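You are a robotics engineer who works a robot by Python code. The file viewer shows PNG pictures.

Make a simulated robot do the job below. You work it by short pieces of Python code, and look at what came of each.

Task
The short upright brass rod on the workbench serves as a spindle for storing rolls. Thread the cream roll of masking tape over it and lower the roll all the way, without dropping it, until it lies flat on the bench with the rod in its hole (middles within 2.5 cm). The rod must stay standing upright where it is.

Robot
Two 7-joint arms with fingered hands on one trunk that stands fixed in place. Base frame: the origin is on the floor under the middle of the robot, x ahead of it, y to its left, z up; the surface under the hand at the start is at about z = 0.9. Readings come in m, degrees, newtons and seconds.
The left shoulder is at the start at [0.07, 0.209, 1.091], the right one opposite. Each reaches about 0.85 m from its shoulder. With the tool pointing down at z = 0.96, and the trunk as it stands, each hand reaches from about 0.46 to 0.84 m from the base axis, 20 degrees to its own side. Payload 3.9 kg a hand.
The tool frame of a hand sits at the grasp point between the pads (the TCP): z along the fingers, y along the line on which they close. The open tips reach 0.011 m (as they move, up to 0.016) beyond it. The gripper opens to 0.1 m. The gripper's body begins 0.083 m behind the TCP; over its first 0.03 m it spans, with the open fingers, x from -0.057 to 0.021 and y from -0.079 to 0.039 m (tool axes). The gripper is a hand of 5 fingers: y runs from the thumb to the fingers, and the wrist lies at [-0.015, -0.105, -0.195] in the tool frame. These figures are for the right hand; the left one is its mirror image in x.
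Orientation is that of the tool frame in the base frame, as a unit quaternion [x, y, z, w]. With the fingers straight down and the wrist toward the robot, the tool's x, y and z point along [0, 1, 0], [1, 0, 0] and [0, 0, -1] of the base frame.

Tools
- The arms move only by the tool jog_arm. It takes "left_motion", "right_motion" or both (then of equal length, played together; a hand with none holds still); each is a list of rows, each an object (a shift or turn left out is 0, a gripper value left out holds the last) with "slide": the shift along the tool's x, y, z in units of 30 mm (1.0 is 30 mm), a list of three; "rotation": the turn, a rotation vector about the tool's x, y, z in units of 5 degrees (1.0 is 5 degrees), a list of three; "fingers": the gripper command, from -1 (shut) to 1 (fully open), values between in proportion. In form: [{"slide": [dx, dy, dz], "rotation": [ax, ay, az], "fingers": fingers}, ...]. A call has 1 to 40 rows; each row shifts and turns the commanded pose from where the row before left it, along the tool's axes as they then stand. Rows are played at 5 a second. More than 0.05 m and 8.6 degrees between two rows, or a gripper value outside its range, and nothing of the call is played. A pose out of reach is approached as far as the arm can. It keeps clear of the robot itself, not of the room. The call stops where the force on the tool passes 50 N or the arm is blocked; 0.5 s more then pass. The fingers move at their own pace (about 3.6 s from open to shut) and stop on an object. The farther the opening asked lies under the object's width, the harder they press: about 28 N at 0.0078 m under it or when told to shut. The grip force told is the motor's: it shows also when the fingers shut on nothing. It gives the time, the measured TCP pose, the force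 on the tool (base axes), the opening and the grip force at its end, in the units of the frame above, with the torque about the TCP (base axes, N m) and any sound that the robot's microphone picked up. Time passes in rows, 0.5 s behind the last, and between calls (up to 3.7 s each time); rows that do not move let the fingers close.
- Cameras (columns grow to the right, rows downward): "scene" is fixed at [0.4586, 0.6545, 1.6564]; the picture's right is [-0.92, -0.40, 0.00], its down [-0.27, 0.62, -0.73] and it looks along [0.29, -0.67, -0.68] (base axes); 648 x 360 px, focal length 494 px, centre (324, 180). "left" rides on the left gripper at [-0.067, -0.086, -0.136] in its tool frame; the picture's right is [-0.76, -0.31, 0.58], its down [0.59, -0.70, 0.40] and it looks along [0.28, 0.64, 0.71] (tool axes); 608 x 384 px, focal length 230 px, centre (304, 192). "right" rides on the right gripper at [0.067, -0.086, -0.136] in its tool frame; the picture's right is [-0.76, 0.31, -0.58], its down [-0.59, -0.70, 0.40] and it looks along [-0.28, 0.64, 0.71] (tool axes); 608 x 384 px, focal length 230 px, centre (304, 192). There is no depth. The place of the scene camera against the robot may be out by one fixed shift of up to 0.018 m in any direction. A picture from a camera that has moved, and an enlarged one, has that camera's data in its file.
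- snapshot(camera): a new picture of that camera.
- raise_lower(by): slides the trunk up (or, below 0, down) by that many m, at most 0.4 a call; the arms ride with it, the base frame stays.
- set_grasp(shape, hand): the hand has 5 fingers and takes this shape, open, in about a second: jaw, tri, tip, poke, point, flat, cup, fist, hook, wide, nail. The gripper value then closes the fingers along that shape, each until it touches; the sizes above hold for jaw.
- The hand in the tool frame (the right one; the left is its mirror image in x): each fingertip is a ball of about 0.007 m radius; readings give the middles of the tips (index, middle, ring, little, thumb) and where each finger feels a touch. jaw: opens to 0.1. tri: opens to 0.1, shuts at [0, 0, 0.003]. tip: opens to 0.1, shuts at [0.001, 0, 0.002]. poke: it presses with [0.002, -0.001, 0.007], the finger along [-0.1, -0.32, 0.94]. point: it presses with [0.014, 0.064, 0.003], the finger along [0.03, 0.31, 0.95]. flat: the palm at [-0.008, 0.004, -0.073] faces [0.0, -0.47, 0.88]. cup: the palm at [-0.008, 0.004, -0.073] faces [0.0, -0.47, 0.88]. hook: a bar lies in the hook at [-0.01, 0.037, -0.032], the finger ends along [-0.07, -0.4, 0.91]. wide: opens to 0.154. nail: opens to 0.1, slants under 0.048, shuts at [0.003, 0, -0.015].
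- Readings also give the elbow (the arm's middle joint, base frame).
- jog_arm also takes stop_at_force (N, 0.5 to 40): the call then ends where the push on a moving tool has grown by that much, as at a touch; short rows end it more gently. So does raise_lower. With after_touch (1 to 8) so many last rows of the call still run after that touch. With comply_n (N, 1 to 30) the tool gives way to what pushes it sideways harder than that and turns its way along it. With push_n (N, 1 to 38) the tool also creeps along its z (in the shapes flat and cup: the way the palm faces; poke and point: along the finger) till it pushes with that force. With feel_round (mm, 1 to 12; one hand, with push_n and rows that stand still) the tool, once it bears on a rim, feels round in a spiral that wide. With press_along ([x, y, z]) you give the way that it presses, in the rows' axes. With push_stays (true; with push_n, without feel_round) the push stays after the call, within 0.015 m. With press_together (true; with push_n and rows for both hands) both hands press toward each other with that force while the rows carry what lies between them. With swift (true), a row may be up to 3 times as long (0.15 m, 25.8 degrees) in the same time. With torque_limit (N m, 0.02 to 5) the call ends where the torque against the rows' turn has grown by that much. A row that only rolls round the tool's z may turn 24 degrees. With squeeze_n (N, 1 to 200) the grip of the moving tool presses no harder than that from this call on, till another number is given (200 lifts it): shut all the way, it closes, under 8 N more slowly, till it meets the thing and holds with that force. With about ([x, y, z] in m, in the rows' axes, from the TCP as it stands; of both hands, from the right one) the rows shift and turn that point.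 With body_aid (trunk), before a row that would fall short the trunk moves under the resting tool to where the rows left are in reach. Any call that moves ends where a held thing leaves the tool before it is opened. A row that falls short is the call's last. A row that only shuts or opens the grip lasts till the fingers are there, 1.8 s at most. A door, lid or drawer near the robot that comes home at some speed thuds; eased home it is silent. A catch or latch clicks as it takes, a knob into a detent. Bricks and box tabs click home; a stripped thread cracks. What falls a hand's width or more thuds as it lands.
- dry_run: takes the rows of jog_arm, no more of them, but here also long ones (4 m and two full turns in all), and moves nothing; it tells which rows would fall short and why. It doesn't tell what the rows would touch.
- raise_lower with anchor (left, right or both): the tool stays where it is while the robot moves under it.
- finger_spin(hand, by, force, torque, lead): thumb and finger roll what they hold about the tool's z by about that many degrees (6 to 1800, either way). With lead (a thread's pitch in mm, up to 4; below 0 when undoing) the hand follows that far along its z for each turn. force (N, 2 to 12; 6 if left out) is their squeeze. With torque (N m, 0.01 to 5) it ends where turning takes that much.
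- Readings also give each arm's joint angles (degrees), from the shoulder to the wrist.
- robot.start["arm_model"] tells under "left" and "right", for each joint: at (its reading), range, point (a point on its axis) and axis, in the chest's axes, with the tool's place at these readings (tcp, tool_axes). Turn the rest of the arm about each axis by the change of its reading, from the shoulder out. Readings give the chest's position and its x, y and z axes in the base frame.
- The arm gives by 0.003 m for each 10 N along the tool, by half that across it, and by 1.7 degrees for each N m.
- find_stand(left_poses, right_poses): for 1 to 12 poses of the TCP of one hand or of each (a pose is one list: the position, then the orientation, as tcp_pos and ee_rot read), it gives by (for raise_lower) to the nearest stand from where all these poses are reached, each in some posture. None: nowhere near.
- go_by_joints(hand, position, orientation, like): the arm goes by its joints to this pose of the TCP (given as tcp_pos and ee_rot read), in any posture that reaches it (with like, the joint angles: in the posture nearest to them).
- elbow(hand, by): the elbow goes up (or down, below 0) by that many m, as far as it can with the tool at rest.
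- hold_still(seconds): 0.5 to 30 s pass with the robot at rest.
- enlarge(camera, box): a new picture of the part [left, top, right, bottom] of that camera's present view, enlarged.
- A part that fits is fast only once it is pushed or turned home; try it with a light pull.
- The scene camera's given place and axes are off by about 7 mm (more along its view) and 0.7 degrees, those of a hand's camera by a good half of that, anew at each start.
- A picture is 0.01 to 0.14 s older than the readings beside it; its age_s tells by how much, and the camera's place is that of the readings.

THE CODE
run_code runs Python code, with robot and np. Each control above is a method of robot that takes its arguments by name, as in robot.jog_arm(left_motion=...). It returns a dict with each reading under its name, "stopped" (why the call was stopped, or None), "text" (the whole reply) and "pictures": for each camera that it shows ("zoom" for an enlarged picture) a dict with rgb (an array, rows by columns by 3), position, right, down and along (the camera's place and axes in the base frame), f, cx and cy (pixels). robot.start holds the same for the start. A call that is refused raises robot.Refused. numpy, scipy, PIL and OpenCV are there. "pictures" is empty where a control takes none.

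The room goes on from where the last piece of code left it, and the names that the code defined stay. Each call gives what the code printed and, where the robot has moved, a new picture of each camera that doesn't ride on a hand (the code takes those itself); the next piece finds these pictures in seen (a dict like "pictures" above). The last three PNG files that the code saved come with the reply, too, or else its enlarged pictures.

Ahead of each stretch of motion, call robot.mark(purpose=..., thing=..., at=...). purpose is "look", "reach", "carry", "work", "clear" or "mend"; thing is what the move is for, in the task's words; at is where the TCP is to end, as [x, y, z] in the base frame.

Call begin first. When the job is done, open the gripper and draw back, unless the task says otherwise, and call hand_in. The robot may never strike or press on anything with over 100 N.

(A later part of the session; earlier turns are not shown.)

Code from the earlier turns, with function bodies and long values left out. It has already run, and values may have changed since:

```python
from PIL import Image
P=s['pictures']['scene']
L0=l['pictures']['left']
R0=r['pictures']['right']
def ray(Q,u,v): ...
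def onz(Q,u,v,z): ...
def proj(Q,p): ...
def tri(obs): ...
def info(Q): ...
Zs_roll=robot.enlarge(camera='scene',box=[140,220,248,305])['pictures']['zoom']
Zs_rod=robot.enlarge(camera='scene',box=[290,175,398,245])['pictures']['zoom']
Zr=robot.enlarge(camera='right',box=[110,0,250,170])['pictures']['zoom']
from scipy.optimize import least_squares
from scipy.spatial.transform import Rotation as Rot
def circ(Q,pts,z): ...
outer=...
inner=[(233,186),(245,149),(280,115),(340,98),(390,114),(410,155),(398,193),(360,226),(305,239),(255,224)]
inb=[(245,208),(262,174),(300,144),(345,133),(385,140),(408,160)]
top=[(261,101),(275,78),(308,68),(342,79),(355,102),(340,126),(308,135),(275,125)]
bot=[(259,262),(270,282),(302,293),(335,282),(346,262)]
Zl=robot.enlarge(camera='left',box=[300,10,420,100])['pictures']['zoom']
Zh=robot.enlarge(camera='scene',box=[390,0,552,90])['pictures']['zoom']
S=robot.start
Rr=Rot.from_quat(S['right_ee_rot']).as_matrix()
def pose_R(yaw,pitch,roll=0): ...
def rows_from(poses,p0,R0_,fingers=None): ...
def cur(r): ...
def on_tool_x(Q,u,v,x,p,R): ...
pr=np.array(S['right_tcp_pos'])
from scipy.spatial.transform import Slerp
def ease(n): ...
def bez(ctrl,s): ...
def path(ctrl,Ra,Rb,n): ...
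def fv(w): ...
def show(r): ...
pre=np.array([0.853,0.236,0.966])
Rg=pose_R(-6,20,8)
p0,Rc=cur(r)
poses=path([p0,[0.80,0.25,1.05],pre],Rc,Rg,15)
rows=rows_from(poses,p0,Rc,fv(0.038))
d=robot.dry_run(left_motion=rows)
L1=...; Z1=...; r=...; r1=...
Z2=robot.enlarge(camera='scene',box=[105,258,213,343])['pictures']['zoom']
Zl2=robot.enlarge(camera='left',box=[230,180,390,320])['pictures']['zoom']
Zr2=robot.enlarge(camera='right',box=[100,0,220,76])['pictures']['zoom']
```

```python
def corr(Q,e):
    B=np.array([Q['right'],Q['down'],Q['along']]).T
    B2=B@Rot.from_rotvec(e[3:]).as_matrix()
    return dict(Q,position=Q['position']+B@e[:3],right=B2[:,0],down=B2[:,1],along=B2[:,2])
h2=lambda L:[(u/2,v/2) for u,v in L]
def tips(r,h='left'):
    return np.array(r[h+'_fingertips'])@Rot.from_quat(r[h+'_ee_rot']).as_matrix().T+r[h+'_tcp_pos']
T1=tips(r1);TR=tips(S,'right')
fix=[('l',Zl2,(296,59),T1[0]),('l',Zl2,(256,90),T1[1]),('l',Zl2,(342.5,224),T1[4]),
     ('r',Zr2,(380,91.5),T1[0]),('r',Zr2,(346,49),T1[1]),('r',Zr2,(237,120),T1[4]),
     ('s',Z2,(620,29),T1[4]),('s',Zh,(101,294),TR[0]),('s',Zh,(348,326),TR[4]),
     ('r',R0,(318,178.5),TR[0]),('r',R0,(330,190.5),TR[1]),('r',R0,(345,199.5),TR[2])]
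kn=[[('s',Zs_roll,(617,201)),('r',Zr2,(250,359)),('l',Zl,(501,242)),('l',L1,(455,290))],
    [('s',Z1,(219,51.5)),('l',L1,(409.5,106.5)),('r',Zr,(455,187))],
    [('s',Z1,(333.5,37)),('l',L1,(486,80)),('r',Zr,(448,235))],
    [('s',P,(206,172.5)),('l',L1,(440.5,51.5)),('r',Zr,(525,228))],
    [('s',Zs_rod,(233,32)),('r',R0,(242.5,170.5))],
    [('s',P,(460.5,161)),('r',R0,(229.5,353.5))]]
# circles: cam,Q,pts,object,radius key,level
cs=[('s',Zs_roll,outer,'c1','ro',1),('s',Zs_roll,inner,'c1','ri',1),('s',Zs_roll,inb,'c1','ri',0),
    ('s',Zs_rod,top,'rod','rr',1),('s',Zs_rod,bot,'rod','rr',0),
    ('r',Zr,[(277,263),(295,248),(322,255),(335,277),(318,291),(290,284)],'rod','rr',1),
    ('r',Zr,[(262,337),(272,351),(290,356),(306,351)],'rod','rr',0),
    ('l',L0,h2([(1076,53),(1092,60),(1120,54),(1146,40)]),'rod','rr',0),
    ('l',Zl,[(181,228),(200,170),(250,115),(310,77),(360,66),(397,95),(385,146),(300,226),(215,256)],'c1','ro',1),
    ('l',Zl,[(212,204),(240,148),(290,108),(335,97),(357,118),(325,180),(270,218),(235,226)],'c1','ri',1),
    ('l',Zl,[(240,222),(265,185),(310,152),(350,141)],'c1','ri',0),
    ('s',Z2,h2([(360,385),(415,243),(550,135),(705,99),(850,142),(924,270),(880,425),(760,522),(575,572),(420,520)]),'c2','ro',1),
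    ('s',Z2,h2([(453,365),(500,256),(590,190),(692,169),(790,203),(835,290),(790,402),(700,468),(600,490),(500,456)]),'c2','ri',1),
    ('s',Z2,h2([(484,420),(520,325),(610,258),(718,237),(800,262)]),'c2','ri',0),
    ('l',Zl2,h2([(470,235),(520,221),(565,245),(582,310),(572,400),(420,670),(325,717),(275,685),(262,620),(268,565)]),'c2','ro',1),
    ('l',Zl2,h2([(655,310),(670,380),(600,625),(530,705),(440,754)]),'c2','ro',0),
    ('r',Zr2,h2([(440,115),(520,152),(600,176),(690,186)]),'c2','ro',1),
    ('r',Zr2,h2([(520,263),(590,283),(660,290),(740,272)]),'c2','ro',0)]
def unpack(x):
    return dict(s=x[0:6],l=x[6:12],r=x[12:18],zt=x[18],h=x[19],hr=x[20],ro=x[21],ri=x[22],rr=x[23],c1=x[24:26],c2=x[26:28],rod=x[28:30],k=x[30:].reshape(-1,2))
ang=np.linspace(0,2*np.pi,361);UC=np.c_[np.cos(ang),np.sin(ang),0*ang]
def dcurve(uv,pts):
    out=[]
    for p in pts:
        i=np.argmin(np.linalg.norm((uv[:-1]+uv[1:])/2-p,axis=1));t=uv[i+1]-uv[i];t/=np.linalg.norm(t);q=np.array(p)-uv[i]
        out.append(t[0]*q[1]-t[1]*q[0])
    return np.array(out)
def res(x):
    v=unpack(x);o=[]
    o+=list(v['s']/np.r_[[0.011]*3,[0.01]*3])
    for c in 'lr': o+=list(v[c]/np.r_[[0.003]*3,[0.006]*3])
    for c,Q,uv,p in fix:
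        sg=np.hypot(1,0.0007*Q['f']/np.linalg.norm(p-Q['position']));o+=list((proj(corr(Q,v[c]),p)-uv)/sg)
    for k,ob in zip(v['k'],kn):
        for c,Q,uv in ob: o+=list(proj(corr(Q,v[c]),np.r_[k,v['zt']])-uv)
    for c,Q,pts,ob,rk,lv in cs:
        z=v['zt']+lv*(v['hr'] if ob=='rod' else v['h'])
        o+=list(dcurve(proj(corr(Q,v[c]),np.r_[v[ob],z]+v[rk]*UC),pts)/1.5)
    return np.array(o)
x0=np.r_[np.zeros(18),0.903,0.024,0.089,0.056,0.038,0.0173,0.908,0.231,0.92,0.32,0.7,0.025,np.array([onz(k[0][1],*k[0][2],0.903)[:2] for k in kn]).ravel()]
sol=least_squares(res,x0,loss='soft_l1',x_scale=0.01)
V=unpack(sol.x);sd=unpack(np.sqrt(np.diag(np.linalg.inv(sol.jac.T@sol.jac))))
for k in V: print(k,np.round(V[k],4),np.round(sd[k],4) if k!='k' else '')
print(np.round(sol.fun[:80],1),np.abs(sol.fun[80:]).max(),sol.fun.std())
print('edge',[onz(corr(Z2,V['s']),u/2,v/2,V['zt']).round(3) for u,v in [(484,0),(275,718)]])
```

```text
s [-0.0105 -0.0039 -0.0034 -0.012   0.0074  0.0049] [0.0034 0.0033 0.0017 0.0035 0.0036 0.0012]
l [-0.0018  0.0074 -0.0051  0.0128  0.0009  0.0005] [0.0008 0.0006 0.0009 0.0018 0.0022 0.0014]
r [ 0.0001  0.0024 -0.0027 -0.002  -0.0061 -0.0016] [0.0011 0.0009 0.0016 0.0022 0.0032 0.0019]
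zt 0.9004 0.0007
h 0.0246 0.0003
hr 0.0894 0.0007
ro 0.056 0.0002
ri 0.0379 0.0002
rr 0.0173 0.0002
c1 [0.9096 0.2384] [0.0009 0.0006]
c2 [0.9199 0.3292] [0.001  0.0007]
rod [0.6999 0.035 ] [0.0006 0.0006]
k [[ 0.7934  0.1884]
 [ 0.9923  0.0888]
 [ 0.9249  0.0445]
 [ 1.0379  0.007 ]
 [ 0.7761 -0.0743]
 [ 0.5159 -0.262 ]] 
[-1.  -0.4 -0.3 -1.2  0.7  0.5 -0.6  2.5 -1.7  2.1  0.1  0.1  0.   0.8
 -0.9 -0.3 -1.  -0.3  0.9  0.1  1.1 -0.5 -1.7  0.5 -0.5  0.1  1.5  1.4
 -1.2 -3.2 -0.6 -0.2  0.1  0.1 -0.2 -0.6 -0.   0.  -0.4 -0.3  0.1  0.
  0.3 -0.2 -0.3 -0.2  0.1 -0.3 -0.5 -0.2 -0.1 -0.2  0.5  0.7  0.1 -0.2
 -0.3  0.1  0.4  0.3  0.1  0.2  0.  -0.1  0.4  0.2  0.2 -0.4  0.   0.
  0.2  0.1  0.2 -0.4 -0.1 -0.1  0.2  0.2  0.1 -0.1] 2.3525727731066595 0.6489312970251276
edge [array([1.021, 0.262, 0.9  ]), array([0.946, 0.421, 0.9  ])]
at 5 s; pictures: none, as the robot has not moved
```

```python
p1,R1=cur(r1)
Z1c=corr(Z1,V['s'])
for n,(u,v,x) in dict(lpip=(405,420,0.051),ldip=(480,420,0.037),ltip=(548,432,0.0326),lmcp=(410,328,0.046),rpip=(398,372,0.028),mpip=(378,287,0.020)).items():
    print(n,on_tool_x(Z1c,u/2,v/2,x,p1,R1).round(4))
Zr2c=corr(Zr2,V['r'])
print('ipip',on_tool_x(Zr2c,811/2,57/2,-0.019,p1,R1).round(4),'thip',on_tool_x(Zr2c,416/2,207/2,-0.011,p1,R1).round(4))
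zt=V['zt'];c2=V['c2']
TIP=np.array([[-0.0084,0.016,0.0037],[0.0077,0.016,0.003],[0,-0.0172,0.004]])
def grasp_pose(yaw,pitch,roll,c,th=0.009):
    R=pose_R(yaw,pitch,roll);t=TIP@R.T
    mid=(t[0]+t[1])/2;u=(t[1]-t[0])[:2];hl=np.linalg.norm(u)/2
    n=(mid-t[2])[:2];n/=np.linalg.norm(n)
    m=(mid+t[2])/2
    p=np.r_[c-n*(np.sqrt(0.031**2-hl**2)+0.0638)/2-m[:2],zt+th-t[2,2]]
    return p,R
for yaw,pitch,roll in [(20,26,-10),(29,24,-20),(33,22.5,-25),(33,22,-25),(35,21,-28),(37,20,-30)]:
    p,R=grasp_pose(yaw,pitch,roll,c2);t=TIP@R.T+p
    w=p+R@np.array([0.015,-0.105,-0.195])
    ex=np.array([[0.028,0.022,-0.033],[0.026,0,-0.033],[0.043,0.02,-0.043]])@R.T+p
    d=robot.dry_run(left_motion=rows_from([(p+[0,0,0.04],R),(p,R)],p1,R1))
    print((yaw,pitch,roll),p.round(4),'h',(t[:,2]-zt).round(4),'rad',np.linalg.norm(t[:,:2]-c2,axis=1).round(4),'curled h',(ex[:,2]-zt).round(3),np.linalg.norm(ex[:,:2]-c2,axis=1).round(3),w.round(3),np.linalg.norm(w-[0.07,0.209,1.091]).round(4),d['text'].split('\n')[0])
```

```text
lpip [ 0.051   0.0132 -0.0432]
ldip [ 0.037  -0.0017 -0.0428]
ltip [ 0.0326 -0.0196 -0.0505]
lmcp [ 0.046   0.0224 -0.0725]
rpip [ 0.028   0.0293 -0.0247]
mpip [ 0.02    0.0465 -0.0409]
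ipip [-0.019   0.0299 -0.0377] thip [-0.011  -0.0417 -0.0219]
(20, 26, -10) [0.8745 0.3139 0.9205] h [0.0251 0.0232 0.009 ] rad [0.0335 0.0327 0.0616] curled h [0.055 0.045 0.06 ] [0.053 0.068 0.068] [0.691 0.299 1.045] 0.6293 every row is in reach
(29, 24, -20) [0.8774 0.3075 0.9199] h [0.0254 0.021  0.009 ] rad [0.0337 0.0319 0.0619] curled h [0.048 0.04  0.051] [0.053 0.068 0.069] [0.691 0.296 1.04 ] 0.6292 every row is in reach
(33, 22.5, -25) [0.879  0.3048 0.9194] h [0.0252 0.0195 0.009 ] rad [0.0337 0.0315 0.0621] curled h [0.044 0.036 0.046] [0.053 0.067 0.07 ] [0.691 0.297 1.037] 0.6292 every row is in reach
(33, 22, -25) [0.879  0.3048 0.9192] h [0.025  0.0193 0.009 ] rad [0.0337 0.0314 0.0622] curled h [0.044 0.036 0.046] [0.053 0.067 0.069] [0.692 0.298 1.038] 0.6301 every row is in reach
(35, 21, -28) [0.8799 0.3035 0.9189] h [0.0248 0.0183 0.009 ] rad [0.0336 0.0312 0.0623] curled h [0.041 0.034 0.042] [0.053 0.067 0.07 ] [0.691 0.299 1.035] 0.63 every row is in reach
(37, 20, -30) [0.8808 0.3022 0.9186] h [0.0245 0.0176 0.009 ] rad [0.0335 0.0311 0.0624] curled h [0.039 0.033 0.04 ] [0.053 0.067 0.07 ] [0.691 0.298 1.034] 0.6303 every row is in reach
at 5 s; pictures: scene
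```

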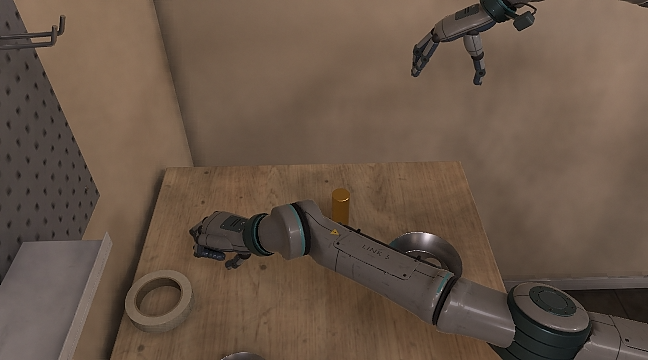

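```python
AM=S['arm_model']['left'];pt=np.array(AM['point']);ax=np.array(AM['axis'])
for e in (2,5,8,12,16,20,25,30.7):
    w=pt[3]+Rot.from_rotvec(ax[3]*np.radians(e-AM['at'][3])).apply(pt[5]-pt[3]);print(e,np.linalg.norm(w-pt[1]).round(4))
print(np.linalg.norm(p1+R1@np.array([0.015,-0.105,-0.195])-[0.07,0.209,1.091]))
for yaw,pitch,roll in [(33,24,-25),(33,25,-25),(35,22,-30),(35,23,-30),(38,21,-33),(40,20,-35)]:
    p,R=grasp_pose(yaw,pitch,roll,c2,0.008);t=TIP@R.T+p
    w=p+R@np.array([0.015,-0.105,-0.195])
    ex=np.array([[0.028,0.025,-0.030],[0.026,0,-0.033],[0.043,0.015,-0.043]])@R.T+p
    print((yaw,pitch,roll),p.round(4),'h',(t[:,2]-zt).round(4),'curled h',(ex[:,2]-zt).round(3),np.linalg.norm(ex[:,:2]-c2,axis=1).round(3),w.round(3),np.linalg.norm(w-[0.07,0.209,1.091]).round(4))
```

```text
2 0.626
5 0.6271
8 0.6277
12 0.6279
16 0.6273
20 0.6259
25 0.6232
30.7 0.6186
0.6193995146318766
(33, 24, -25) [0.8789 0.3047 0.9187] h [0.025  0.0194 0.008 ] curled h [0.043 0.036 0.043] [0.051 0.068 0.073] [0.688 0.295 1.032] 0.6269
(33, 25, -25) [0.8789 0.3047 0.919 ] h [0.0255 0.0199 0.008 ] curled h [0.043 0.036 0.044] [0.051 0.068 0.073] [0.686 0.294 1.029] 0.6253
(35, 22, -30) [0.8798 0.3035 0.9181] h [0.0246 0.0177 0.008 ] curled h [0.038 0.032 0.038] [0.05  0.067 0.072] [0.687 0.304 1.028] 0.6275
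(35, 23, -30) [0.8798 0.3035 0.9183] h [0.0251 0.0182 0.008 ] curled h [0.039 0.032 0.038] [0.051 0.068 0.073] [0.686 0.302 1.026] 0.626
(38, 21, -33) [0.8812 0.3016 0.9177] h [0.0244 0.0168 0.008 ] curled h [0.036 0.03  0.034] [0.05  0.067 0.072] [0.687 0.301 1.025] 0.6272
(40, 20, -35) [0.8822 0.3003 0.9174] h [0.0241 0.016  0.008 ] curled h [0.034 0.028 0.032] [0.05  0.067 0.072] [0.687 0.299 1.024] 0.6274
at 5 s; pictures: none, as the robot has not moved
```

```python
pg,Rg=grasp_pose(35,23,-30,c2,0.008)
robot.mark(purpose='reach',thing='cream roll of masking tape',at=pg.round(4).tolist())
pre=pg+[-0.002,-0.001,0.032]
poses=path([p1,(p1+pre)/2+[0,0,0.01],pre],R1,Rg,11)
rows=rows_from(poses,p1,R1,fv(0.031))
print(max(np.linalg.norm(x['rotation'])*5 for x in rows))
d=robot.dry_run(left_motion=rows);print(d['text'])
def pics(sbox,lbox=None,rbox=None):
    out={}
    for c,b in (('scene',sbox),('left',lbox),('right',rbox)):
        if b is None: continue
        Q=robot.enlarge(camera=c,box=b)['pictures']['zoom'];h,w=Q['rgb'].shape[:2]
        Image.fromarray(Q['rgb']).resize((2*w,2*h),Image.LANCZOS).save(c+'_z.png');out[c[0]]=Q
    return out
if 'every row is in reach' in d['text']:
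    r2=robot.jog_arm(left_motion=rows);show(r2)
    Q2=pics([105,230,285,340],[220,140,420,300],[100,0,220,76])
```

```text
6.277452790422177
every row is in reach
left fingertips at the last pose, as now bent (base frame): [[0.902, 0.306, 0.961], [0.897, 0.32, 0.953], [0.834, 0.32, 0.965], [0.827, 0.33, 0.967], [0.859, 0.285, 0.937]]
clock: 7.3
left_tcp_pos: [0.8773, 0.2993, 0.9521]
left_ee_rot: [0.486, 0.813, 0.052, 0.316]
left_ft_force: [0.0, -0.6, 0.5]
left_ft_torque: [-0.02, 0.01, -0.01]
left_width: 0.0313
left_grasp_force: 0.0
left_shape: tri
left_fingertips: [[-0.0075, 0.022, 0.0042], [0.0094, 0.0227, 0.0038], [0.0241, -0.0167, -0.041], [0.0326, -0.0162, -0.0492], [0.0, -0.0236, 0.0023]]
left_joint angles: [95.7, 21.7, 55.6, 29.2, -92.3, -19.8, 77.2]
left_elbow: [0.3459, 0.294, 1.1048]
left joints allow a turn about the tool's z of: [0.0, -20.0]
trunk travel left (down, up): [-0.732, 0.108]
chest position: [0.0004, -0.0001, 1.0914]
chest axes: [[1.0, 0.0, -0.0001], [0.0, 1.0, -0.0001], [0.0001, 0.0001, 1.0]]
at 7 s; pictures: scene, scene_z.png, left_z.png, right_z.png
```

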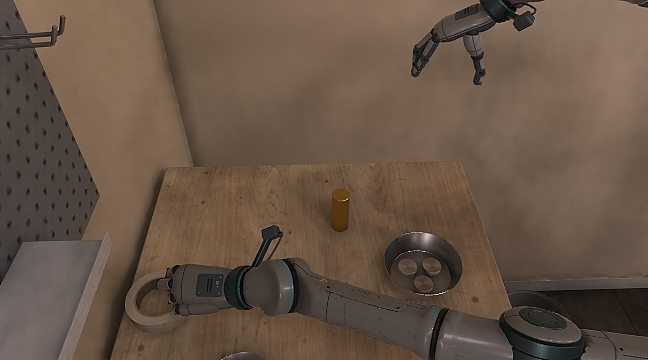

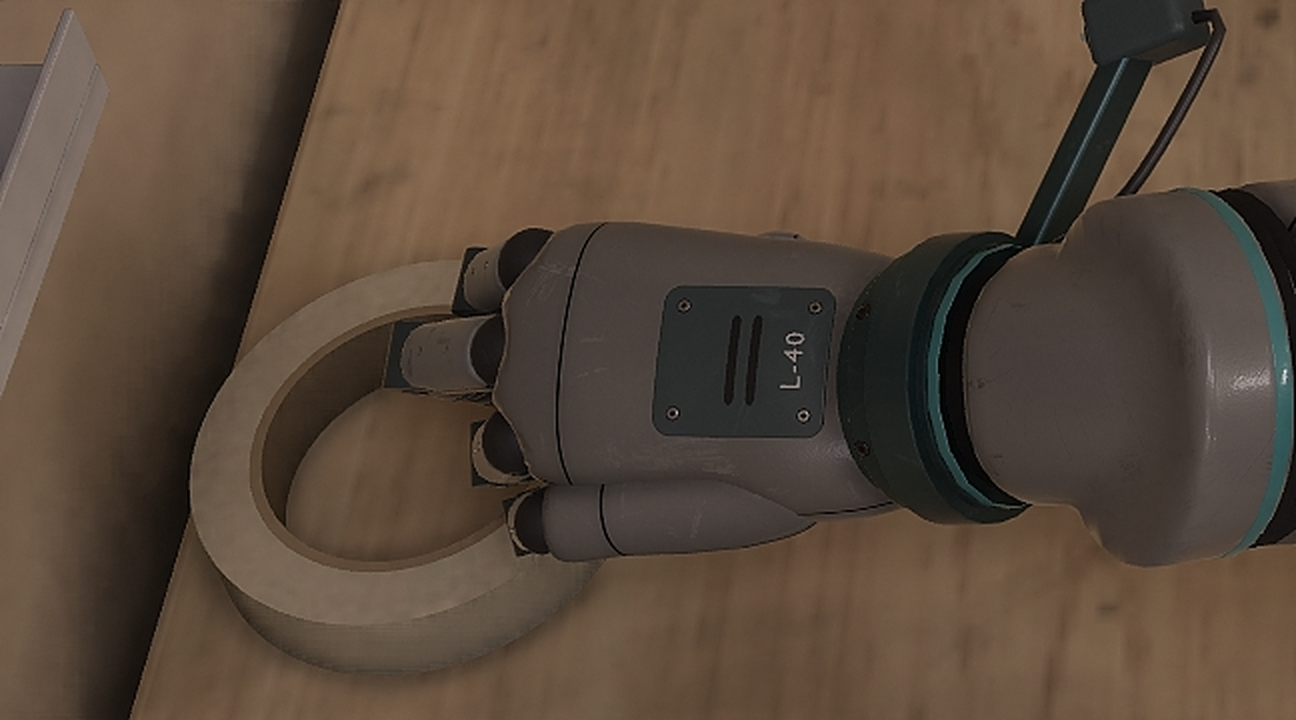

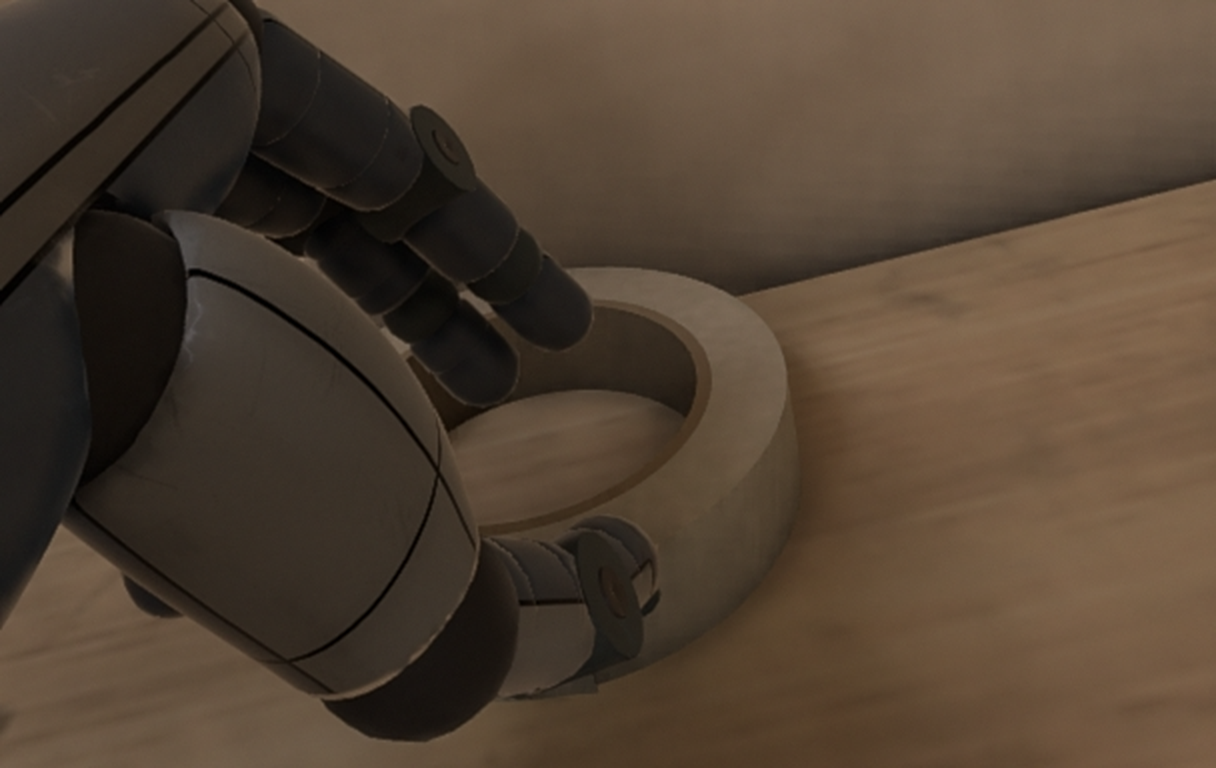

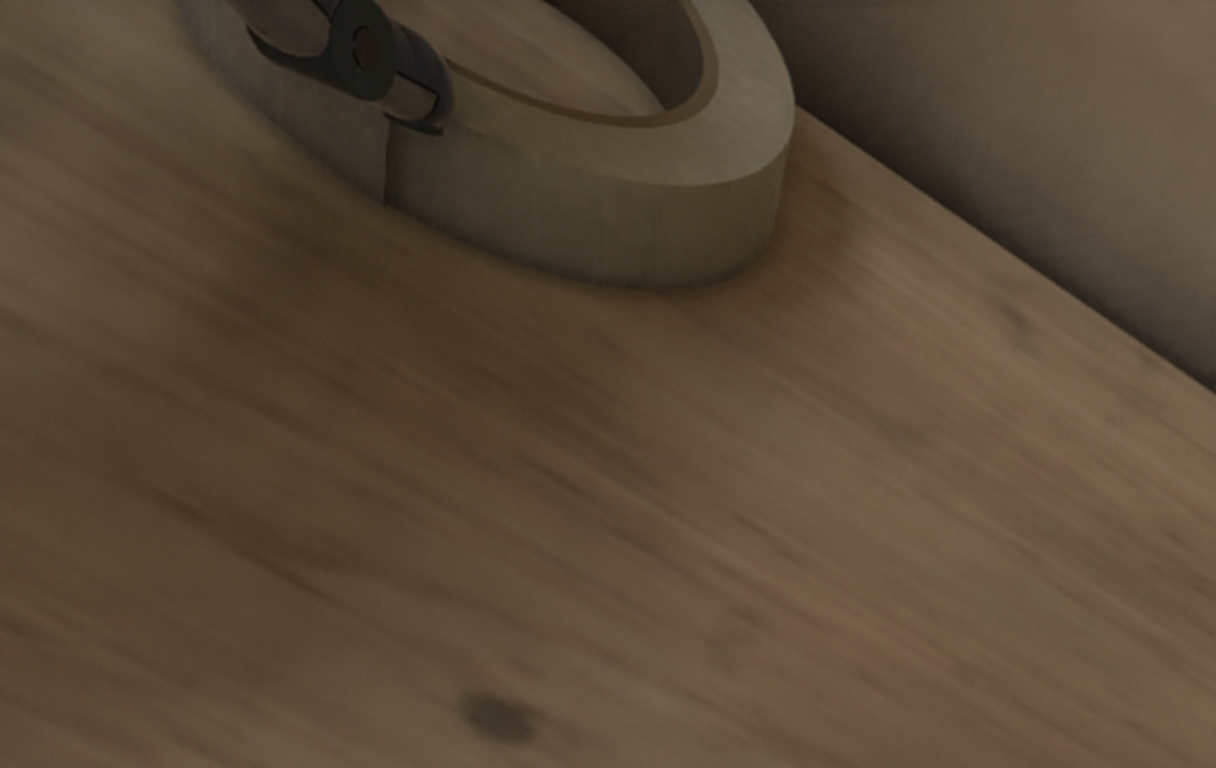

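```python
def camB(Q): return np.array([Q['right'],Q['down'],Q['along']]).T
pS,RS=cur(S)
Bc=RS.T@camB(L0);oc=RS.T@(L0['position']-pS)
def pose_from_cam(Q):
    R=Rot.from_matrix(camB(Q)@Bc.T).as_matrix();return Q['position']-R@oc,R
for Q,rr_ in ((L1,r1),(Zl2,r1),(Q2['l'],r2),(robot.snapshot(camera='left')['pictures']['left'],r2)):
    p,R=pose_from_cam(Q);print(p.round(4),rr_['left_tcp_pos'],Rot.from_matrix(R@cur(rr_)[1].T).as_rotvec(degrees=True).round(2))
print(pre,Rot.from_matrix(R@Rg.T).as_rotvec(degrees=True).round(2))
p2,R2=p,R
cs+=[('l',Q2['l'],h2([(570,269),(640,267),(710,283),(765,322),(787,380),(770,445),(735,490)]),'c2','ro',1),
     ('l',Q2['l'],h2([(600,306),(650,319),(685,345),(697,382),(680,432),(630,477),(560,511),(490,526)]),'c2','ri',1),
     ('l',Q2['l'],h2([(450,431),(520,400),(595,390),(650,399),(684,416)]),'c2','ri',0),
     ('l',Q2['l'],h2([(799,490),(780,560),(725,620),(650,665)]),'c2','ro',0),
     ('r',Q2['r'],h2([(750,3),(785,65),(794,120),(765,168)]),'c2','ro',1),
     ('r',Q2['r'],h2([(682,3),(703,65),(680,105),(630,117),(550,104),(470,71)]),'c2','ri',1)]
T2=tips(r2)
fix+=[('l',Q2['l'],(276.5,155.5),T2[0]),('l',Q2['l'],(240,184),T2[1]),('l',Q2['l'],(305,281),T2[4])]
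sol=least_squares(res,sol.x,loss='soft_l1',x_scale=0.01)
V=unpack(sol.x)
for k in V:
    if k!='k':print(k,np.round(V[k],4))
print(np.round(sol.fun[18:48],1),np.round(sol.fun[-34:],1))
zt=V['zt'];c2=V['c2']
pg,Rg=grasp_pose(35,23,-30,c2,0.008)
t=np.array(r2['left_fingertips'])@Rg.T+pg
print(pg,(t[:,2]-zt).round(4),np.linalg.norm(t[:,:2]-c2,axis=1).round(4))
```

```text
[0.8525 0.2358 0.9679] [0.853, 0.237, 0.9665] [-0.22 -0.12 -0.05]
[0.8526 0.2356 0.968 ] [0.853, 0.237, 0.9665] [-0.19 -0.16 -0.04]
[0.8776 0.3009 0.9513] [0.8773, 0.2993, 0.9521] [-0.09 -0.19  0.12]
[0.8776 0.3009 0.9513] [0.8773, 0.2993, 0.9521] [-0.09 -0.19  0.12]
[0.87778398 0.30250314 0.950345  ] [-0.23 -0.37 -0.4 ]
s [-0.0108 -0.0032 -0.0007 -0.0108  0.0083  0.005 ]
l [-0.0015  0.0061 -0.0059  0.0114  0.0021  0.0007]
r [-0.      0.0022 -0.0029 -0.0027 -0.0051 -0.0023]
zt 0.9011
h 0.0246
hr 0.0891
ro 0.0559
ri 0.0378
rr 0.0172
c1 [0.9087 0.2373]
c2 [0.9189 0.3277]
rod [0.6996 0.0344]
[ 0.2  1.3  0.5  0.7 -2.4  1.6 -0.9 -0.8  1.2  0.5 -1.7 -4.2 -2.   0.9
 -0.1  0.  -0.  -0.7 -0.1  0.1 -0.5 -0.2 -0.   0.1  0.9 -0.5  0.5 -1.8
  0.1 -0.7] [ 0.2  0.8  0.6 -0.2 -0.5  0.3  0.7  0.3 -0.  -0.1 -0.2  0.5  0.4  0.6
  0.7  0.2  0.  -0.  -0.1  0.  -1.4  0.6  0.5  0.2  0.4  0.1 -0.1 -0.
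  0.6 -0.3 -0.6 -0.2  0.1  0. ]
[0.87879309 0.30197163 0.91896716] [0.0266 0.0194 0.033  0.0358 0.0069] [0.0282 0.025  0.0842 0.0911 0.0686]
at 7 s; pictures: none, as the robot has not moved
```

```python
tgt=np.array([0.8795,0.3025,0.9180])
poses=path([p2,tgt+[0,0,0.016],tgt],R2,Rg,8)
rows=rows_from(poses,p2,R2)
r3=robot.jog_arm(left_motion=rows,stop_at_force=3);show(r3)
Q3=pics([105,230,285,340],[220,140,420,300],[100,0,220,76])
p3,R3=pose_from_cam(Q3['l']);print(p3,Rot.from_matrix(R3@Rg.T).as_rotvec(degrees=True).round(2))
t=np.array(r3['left_fingertips'])@R3.T+p3
print((t[:,2]-zt).round(4),np.linalg.norm(t[:,:2]-c2,axis=1).round(4))
```

```text
clock: 9.8
left_tcp_pos: [0.8787, 0.3016, 0.9203]
left_ee_rot: [0.483, 0.815, 0.054, 0.317]
left_ft_force: [1.3, -0.2, 2.5]
left_ft_torque: [-0.07, 0.04, 0.0]
left_width: 0.032
left_grasp_force: 0.1
left_shape: tri
left_fingertips: [[-0.0075, 0.022, 0.0042], [0.0094, 0.0227, 0.0038], [0.0241, -0.0167, -0.041], [0.0326, -0.0162, -0.0492], [-0.0006, -0.0217, 0.0028]]
left_touch: [-, -, -, -, [0.0047, -0.023, 0.0107]]
left_joint angles: [90.9, 18.7, 56.1, 22.7, -89.6, -17.1, 73.3]
left_elbow: [0.3512, 0.2783, 1.0764]
left joints allow a turn about the tool's z of: [0.0, -10.0]
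trunk travel left (down, up): [-0.733, 0.107]
chest position: [-0.0001, -0.0003, 1.0914]
chest axes: [[1.0, 0.0, 0.0004], [0.0, 1.0, 0.0001], [-0.0004, -0.0001, 1.0]]
stopped in row 8 (left hand): the force on the tool changed by as much as was asked; the commanded pose now lies on the row's line, as far along as the tool got
[0.87889498 0.30159588 0.92000685] [-0.29 -0.34  0.03]
[0.0278 0.0205 0.0337 0.0364 0.0085] [0.0284 0.025  0.0842 0.0911 0.0669]
at 10 s; pictures: scene, scene_z.png, left_z.png, right_z.png
```

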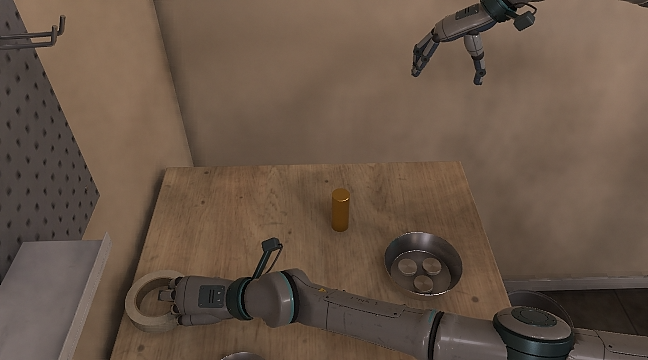

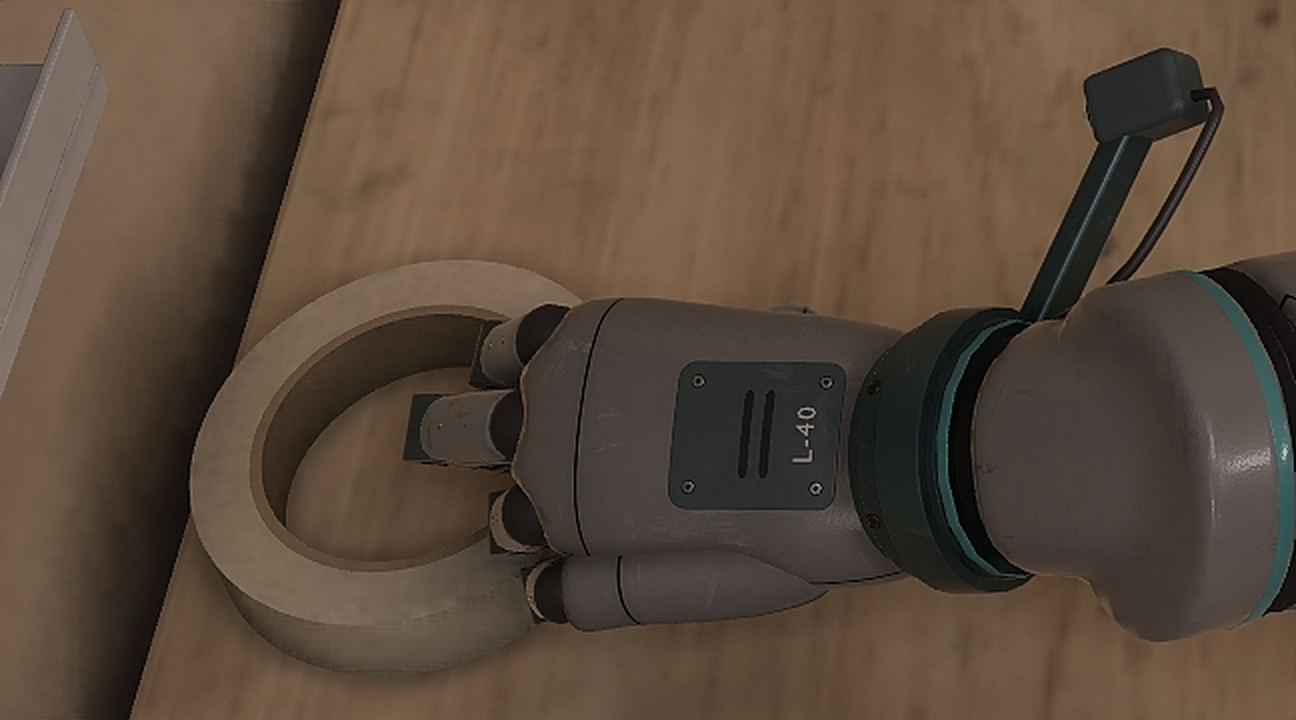

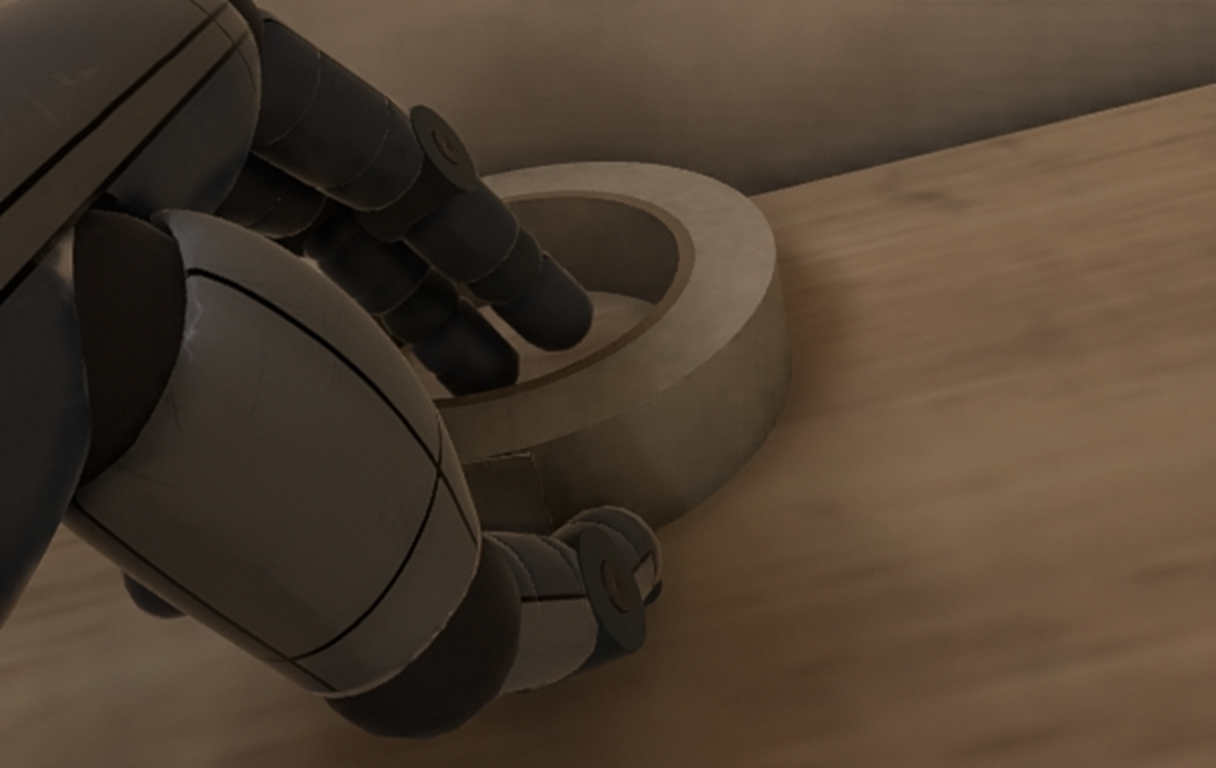

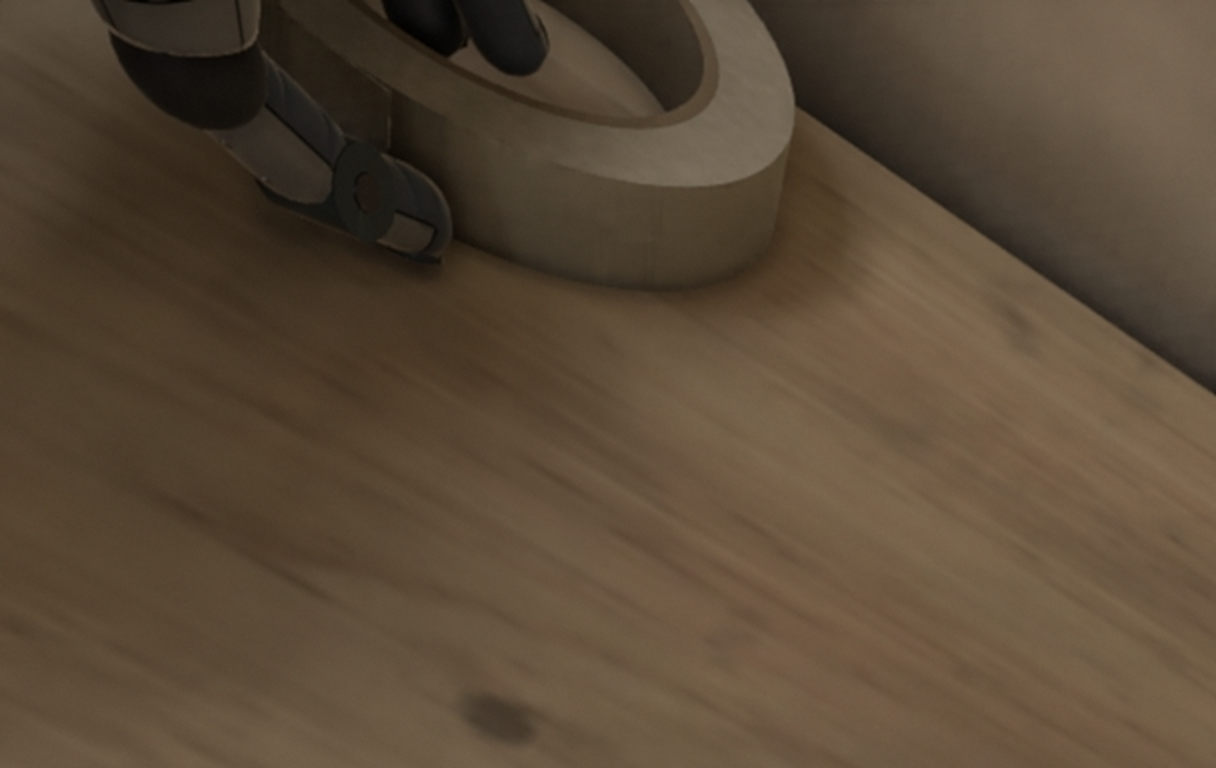

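```python
th=p3+R3@np.array([0.0047,-0.023,0.0107]);print(th)
Rg2=pose_R(35,20.5,-30)
pg2=th+np.array([-0.0028,-0.0004,0])-Rg2@np.array([0.0047,-0.023,0.0107])
poses=path([p3,pg2],R3,Rg2,2)+[(pg2+[0,0,-0.0004*k],Rg2) for k in (0,1,2,3,3,3,3)]
rows=rows_from(poses,p3,R3,[None,None]+[-1]*7)
d=robot.dry_run(left_motion=rows);print(pg2,np.linalg.norm(pg2+Rg2@np.array([0.015,-0.105,-0.195])-[0.07,0.209,1.091]),d['text'])
if 'every row is in reach' in d['text']:
    r4=robot.jog_arm(left_motion=rows,squeeze_n=10);show(r4)
    Q4=pics([105,230,285,340],[220,140,420,300],[100,0,220,76])
    p4,R4=pose_from_cam(Q4['l']);print(p4,Rot.from_matrix(R4@Rg2.T).as_rotvec(degrees=True).round(2))
    t=np.array(r4['left_fingertips'])@R4.T+p4
    print((t[:,2]-zt).round(4),np.linalg.norm(t[:,:2]-c2,axis=1).round(4))
```

```text
[0.86612554 0.29090167 0.90030519]
[0.87690646 0.30157334 0.91924079] 0.6264680336533283 every row is in reach
left fingertips at the last pose, as now bent (base frame): [[0.9, 0.306, 0.925], [0.894, 0.321, 0.918], [0.834, 0.322, 0.934], [0.828, 0.332, 0.936], [0.863, 0.289, 0.907]]
clock: 13.1
left_tcp_pos: [0.8783, 0.3012, 0.9168]
left_ee_rot: [0.481, 0.822, 0.035, 0.302]
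left_ft_force: [-0.3, -0.2, 0.2]
left_mean force: [-0.26, -0.03, -0.11]
left_ft_torque: [-0.01, 0.02, -0.01]
left_width: 0.0163
left_grasp_force: 6.9
left_shape: tri
left_fingertips: [[-0.0075, 0.0172, 0.0038], [0.0098, 0.0125, 0.0043], [0.0232, -0.0199, -0.054], [0.0322, -0.0168, -0.0631], [-0.0016, -0.0148, 0.0019]]
left_touch: [[-0.0095, 0.0128, 0.0022], [0.0089, 0.007, 0.0024], -, -, [0.001, -0.0091, 0.0031]]
left_joint angles: [88.2, 16.2, 64.9, 15.5, -78.9, -22.0, 57.3]
left_elbow: [0.3539, 0.2619, 1.0692]
left joints allow a turn about the tool's z of: [0.0, 0.0]
trunk travel left (down, up): [-0.733, 0.107]
chest position: [0.0004, -0.0002, 1.0914]
chest axes: [[1.0, 0.0, -0.0001], [0.0, 1.0, 0.0], [0.0001, 0.0, 1.0]]
[0.87784976 0.30187336 0.91745279] [0.14 0.35 0.07]
[0.0227 0.0127 0.0427 0.0471 0.0105] [0.033  0.0349 0.0934 0.0991 0.062 ]
at 13 s; pictures: scene, scene_z.png, left_z.png, right_z.png
```

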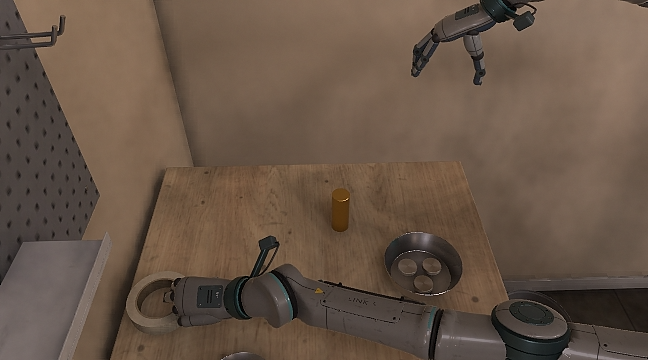

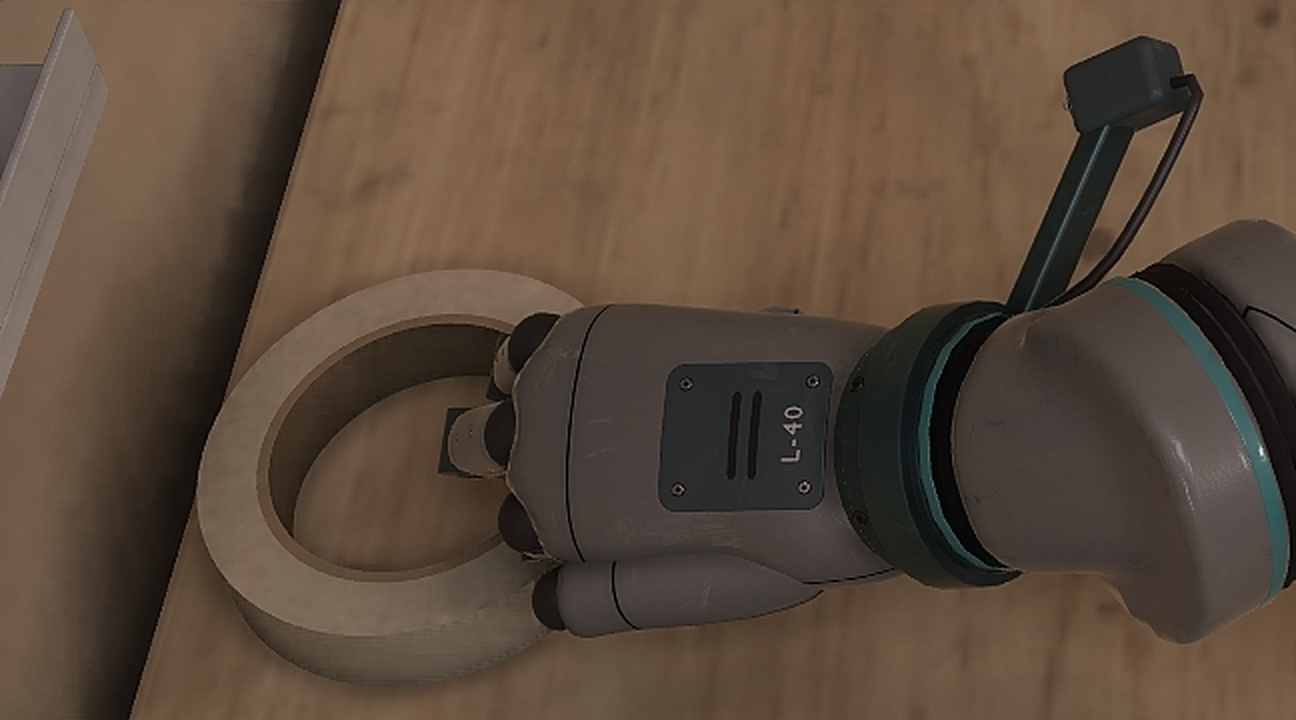

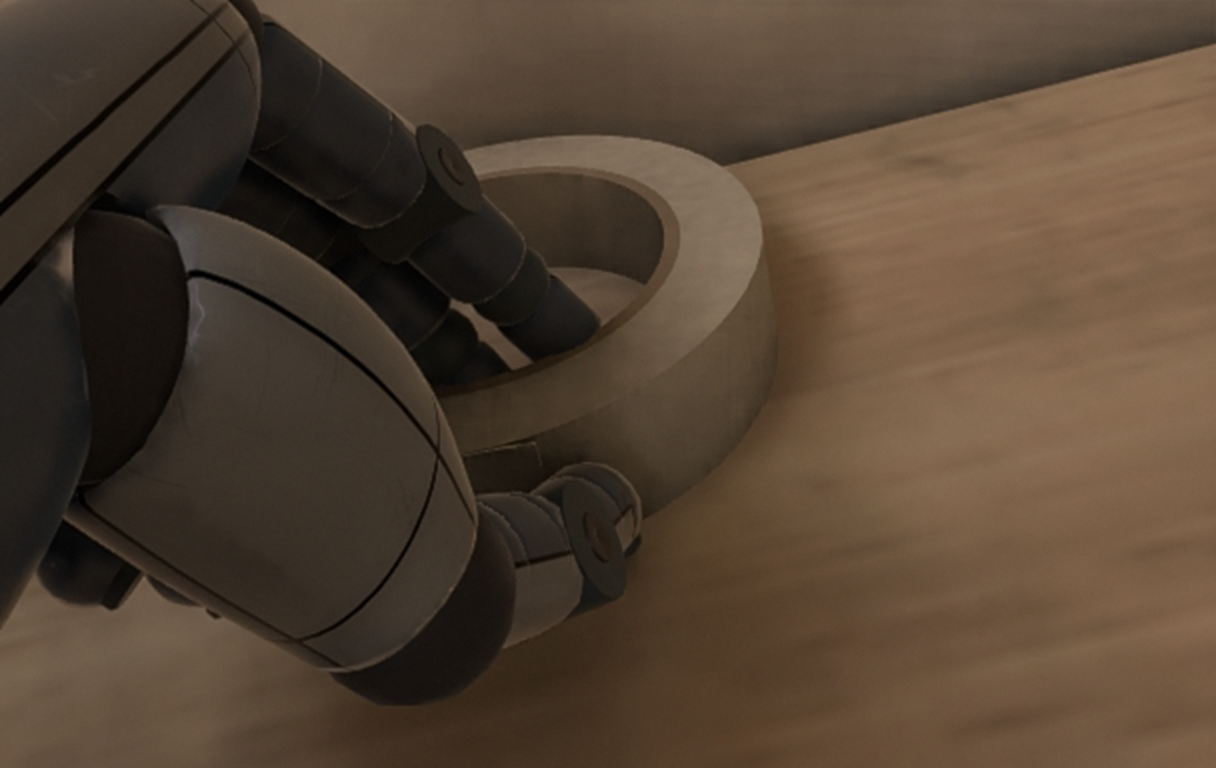

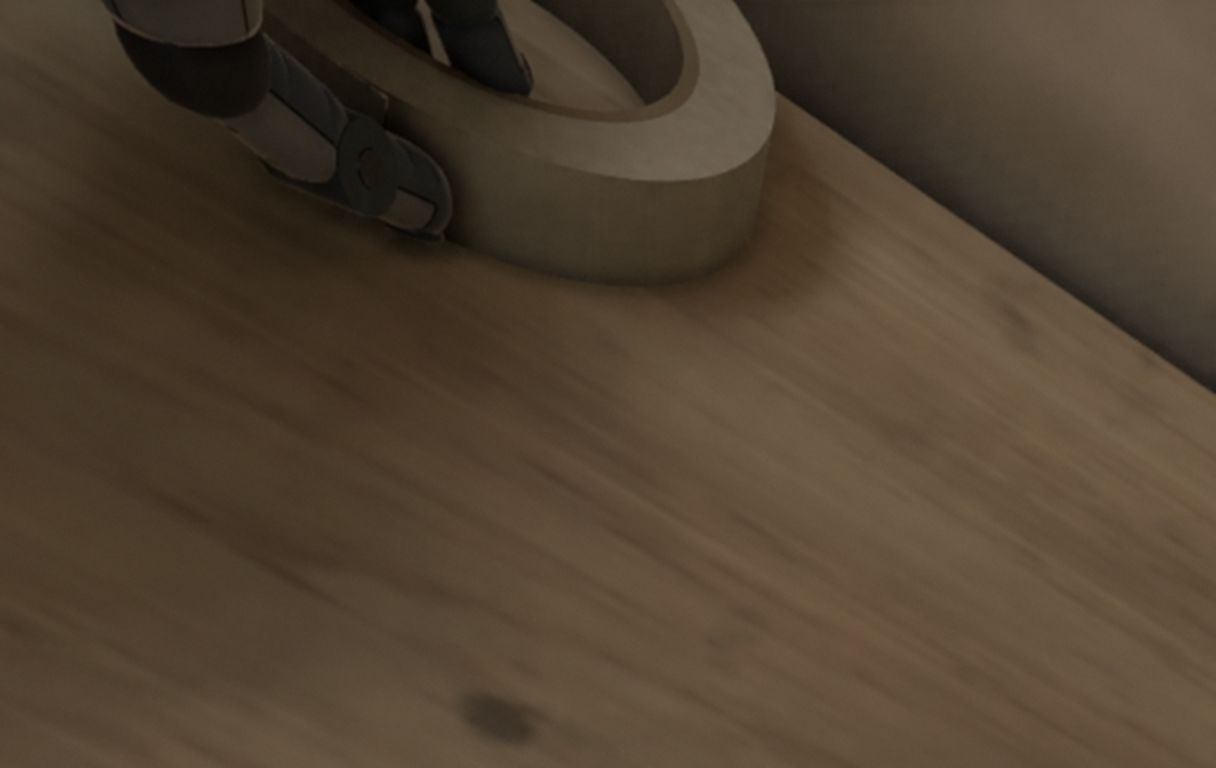

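```python
# roll pose in the tool frame at pick-up
Ql=corr(Q4['l'],V['l'])
o4=h2([(480,148),(590,135),(670,145),(730,175),(763,240),(740,300),(660,378),(560,425),(465,451)])
i4=h2([(485,180),(560,172),(625,186),(664,235),(645,286),(600,331),(520,368),(440,389)])
ca,cb=circ(Ql,o4,zt+V['h']),circ(Ql,i4,zt+V['h']);print(ca,cb)
c_tool=R4.T@(np.r_[(ca[0][:2]+cb[0][:2])/2,zt+V['h']]-p4);n_tool=R4.T@np.array([0,0,1.]);print(c_tool,n_tool)
robot.mark(purpose='carry',thing='cream roll of masking tape',at=[0.654,0.009,0.917])
up=p4+[-0.02,-0.012,0.035]
rows=rows_from(path([p4,p4+[-0.002,0,0.02],up],R4,R4,6),p4,R4)
r5=robot.jog_arm(left_motion=rows);show(r5)
Q5=pics([105,220,285,330],[220,140,420,300],[100,0,220,76])
p5,R5=pose_from_cam(Q5['l']);print(p5)
```

```text
(array([0.914 , 0.328 , 0.0555]), np.float64(0.0007)) (array([0.9137, 0.3282, 0.038 ]), np.float64(0.0005))
[0.00460895 0.04459956 0.00633728] [-0.46411531  0.34685159 -0.81504046]
clock: 14.6
left_tcp_pos: [0.8581, 0.2911, 0.9519]
left_ee_rot: [0.48, 0.823, 0.037, 0.301]
left_ft_force: [-0.2, 0.2, -0.4]
left_ft_torque: [-0.03, 0.04, 0.02]
left_width: 0.0163
left_grasp_force: 10.2
left_shape: tri
left_fingertips: [[-0.0091, 0.0185, 0.0029], [0.0096, 0.0116, 0.0036], [0.022, -0.0188, -0.0546], [0.0322, -0.0168, -0.0631], [-0.001, -0.014, 0.0021]]
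left_touch: [[-0.0097, 0.0127, 0.0016], [0.0095, 0.0084, 0.0021], -, -, [0.0009, -0.0092, 0.0044]]
left_joint angles: [103.0, 25.8, 48.4, 42.7, -98.5, -23.3, 92.3]
left_elbow: [0.3339, 0.3126, 1.1358]
left joints allow a turn about the tool's z of: [10.0, -30.0]
trunk travel left (down, up): [-0.733, 0.107]
chest position: [0.0004, -0.0, 1.0914]
chest axes: [[1.0, 0.0, -0.0001], [0.0, 1.0, -0.0001], [0.0001, 0.0001, 1.0]]
[0.85813655 0.2904438  0.9524953 ]
at 15 s; pictures: scene, scene_z.png, left_z.png, right_z.png
```

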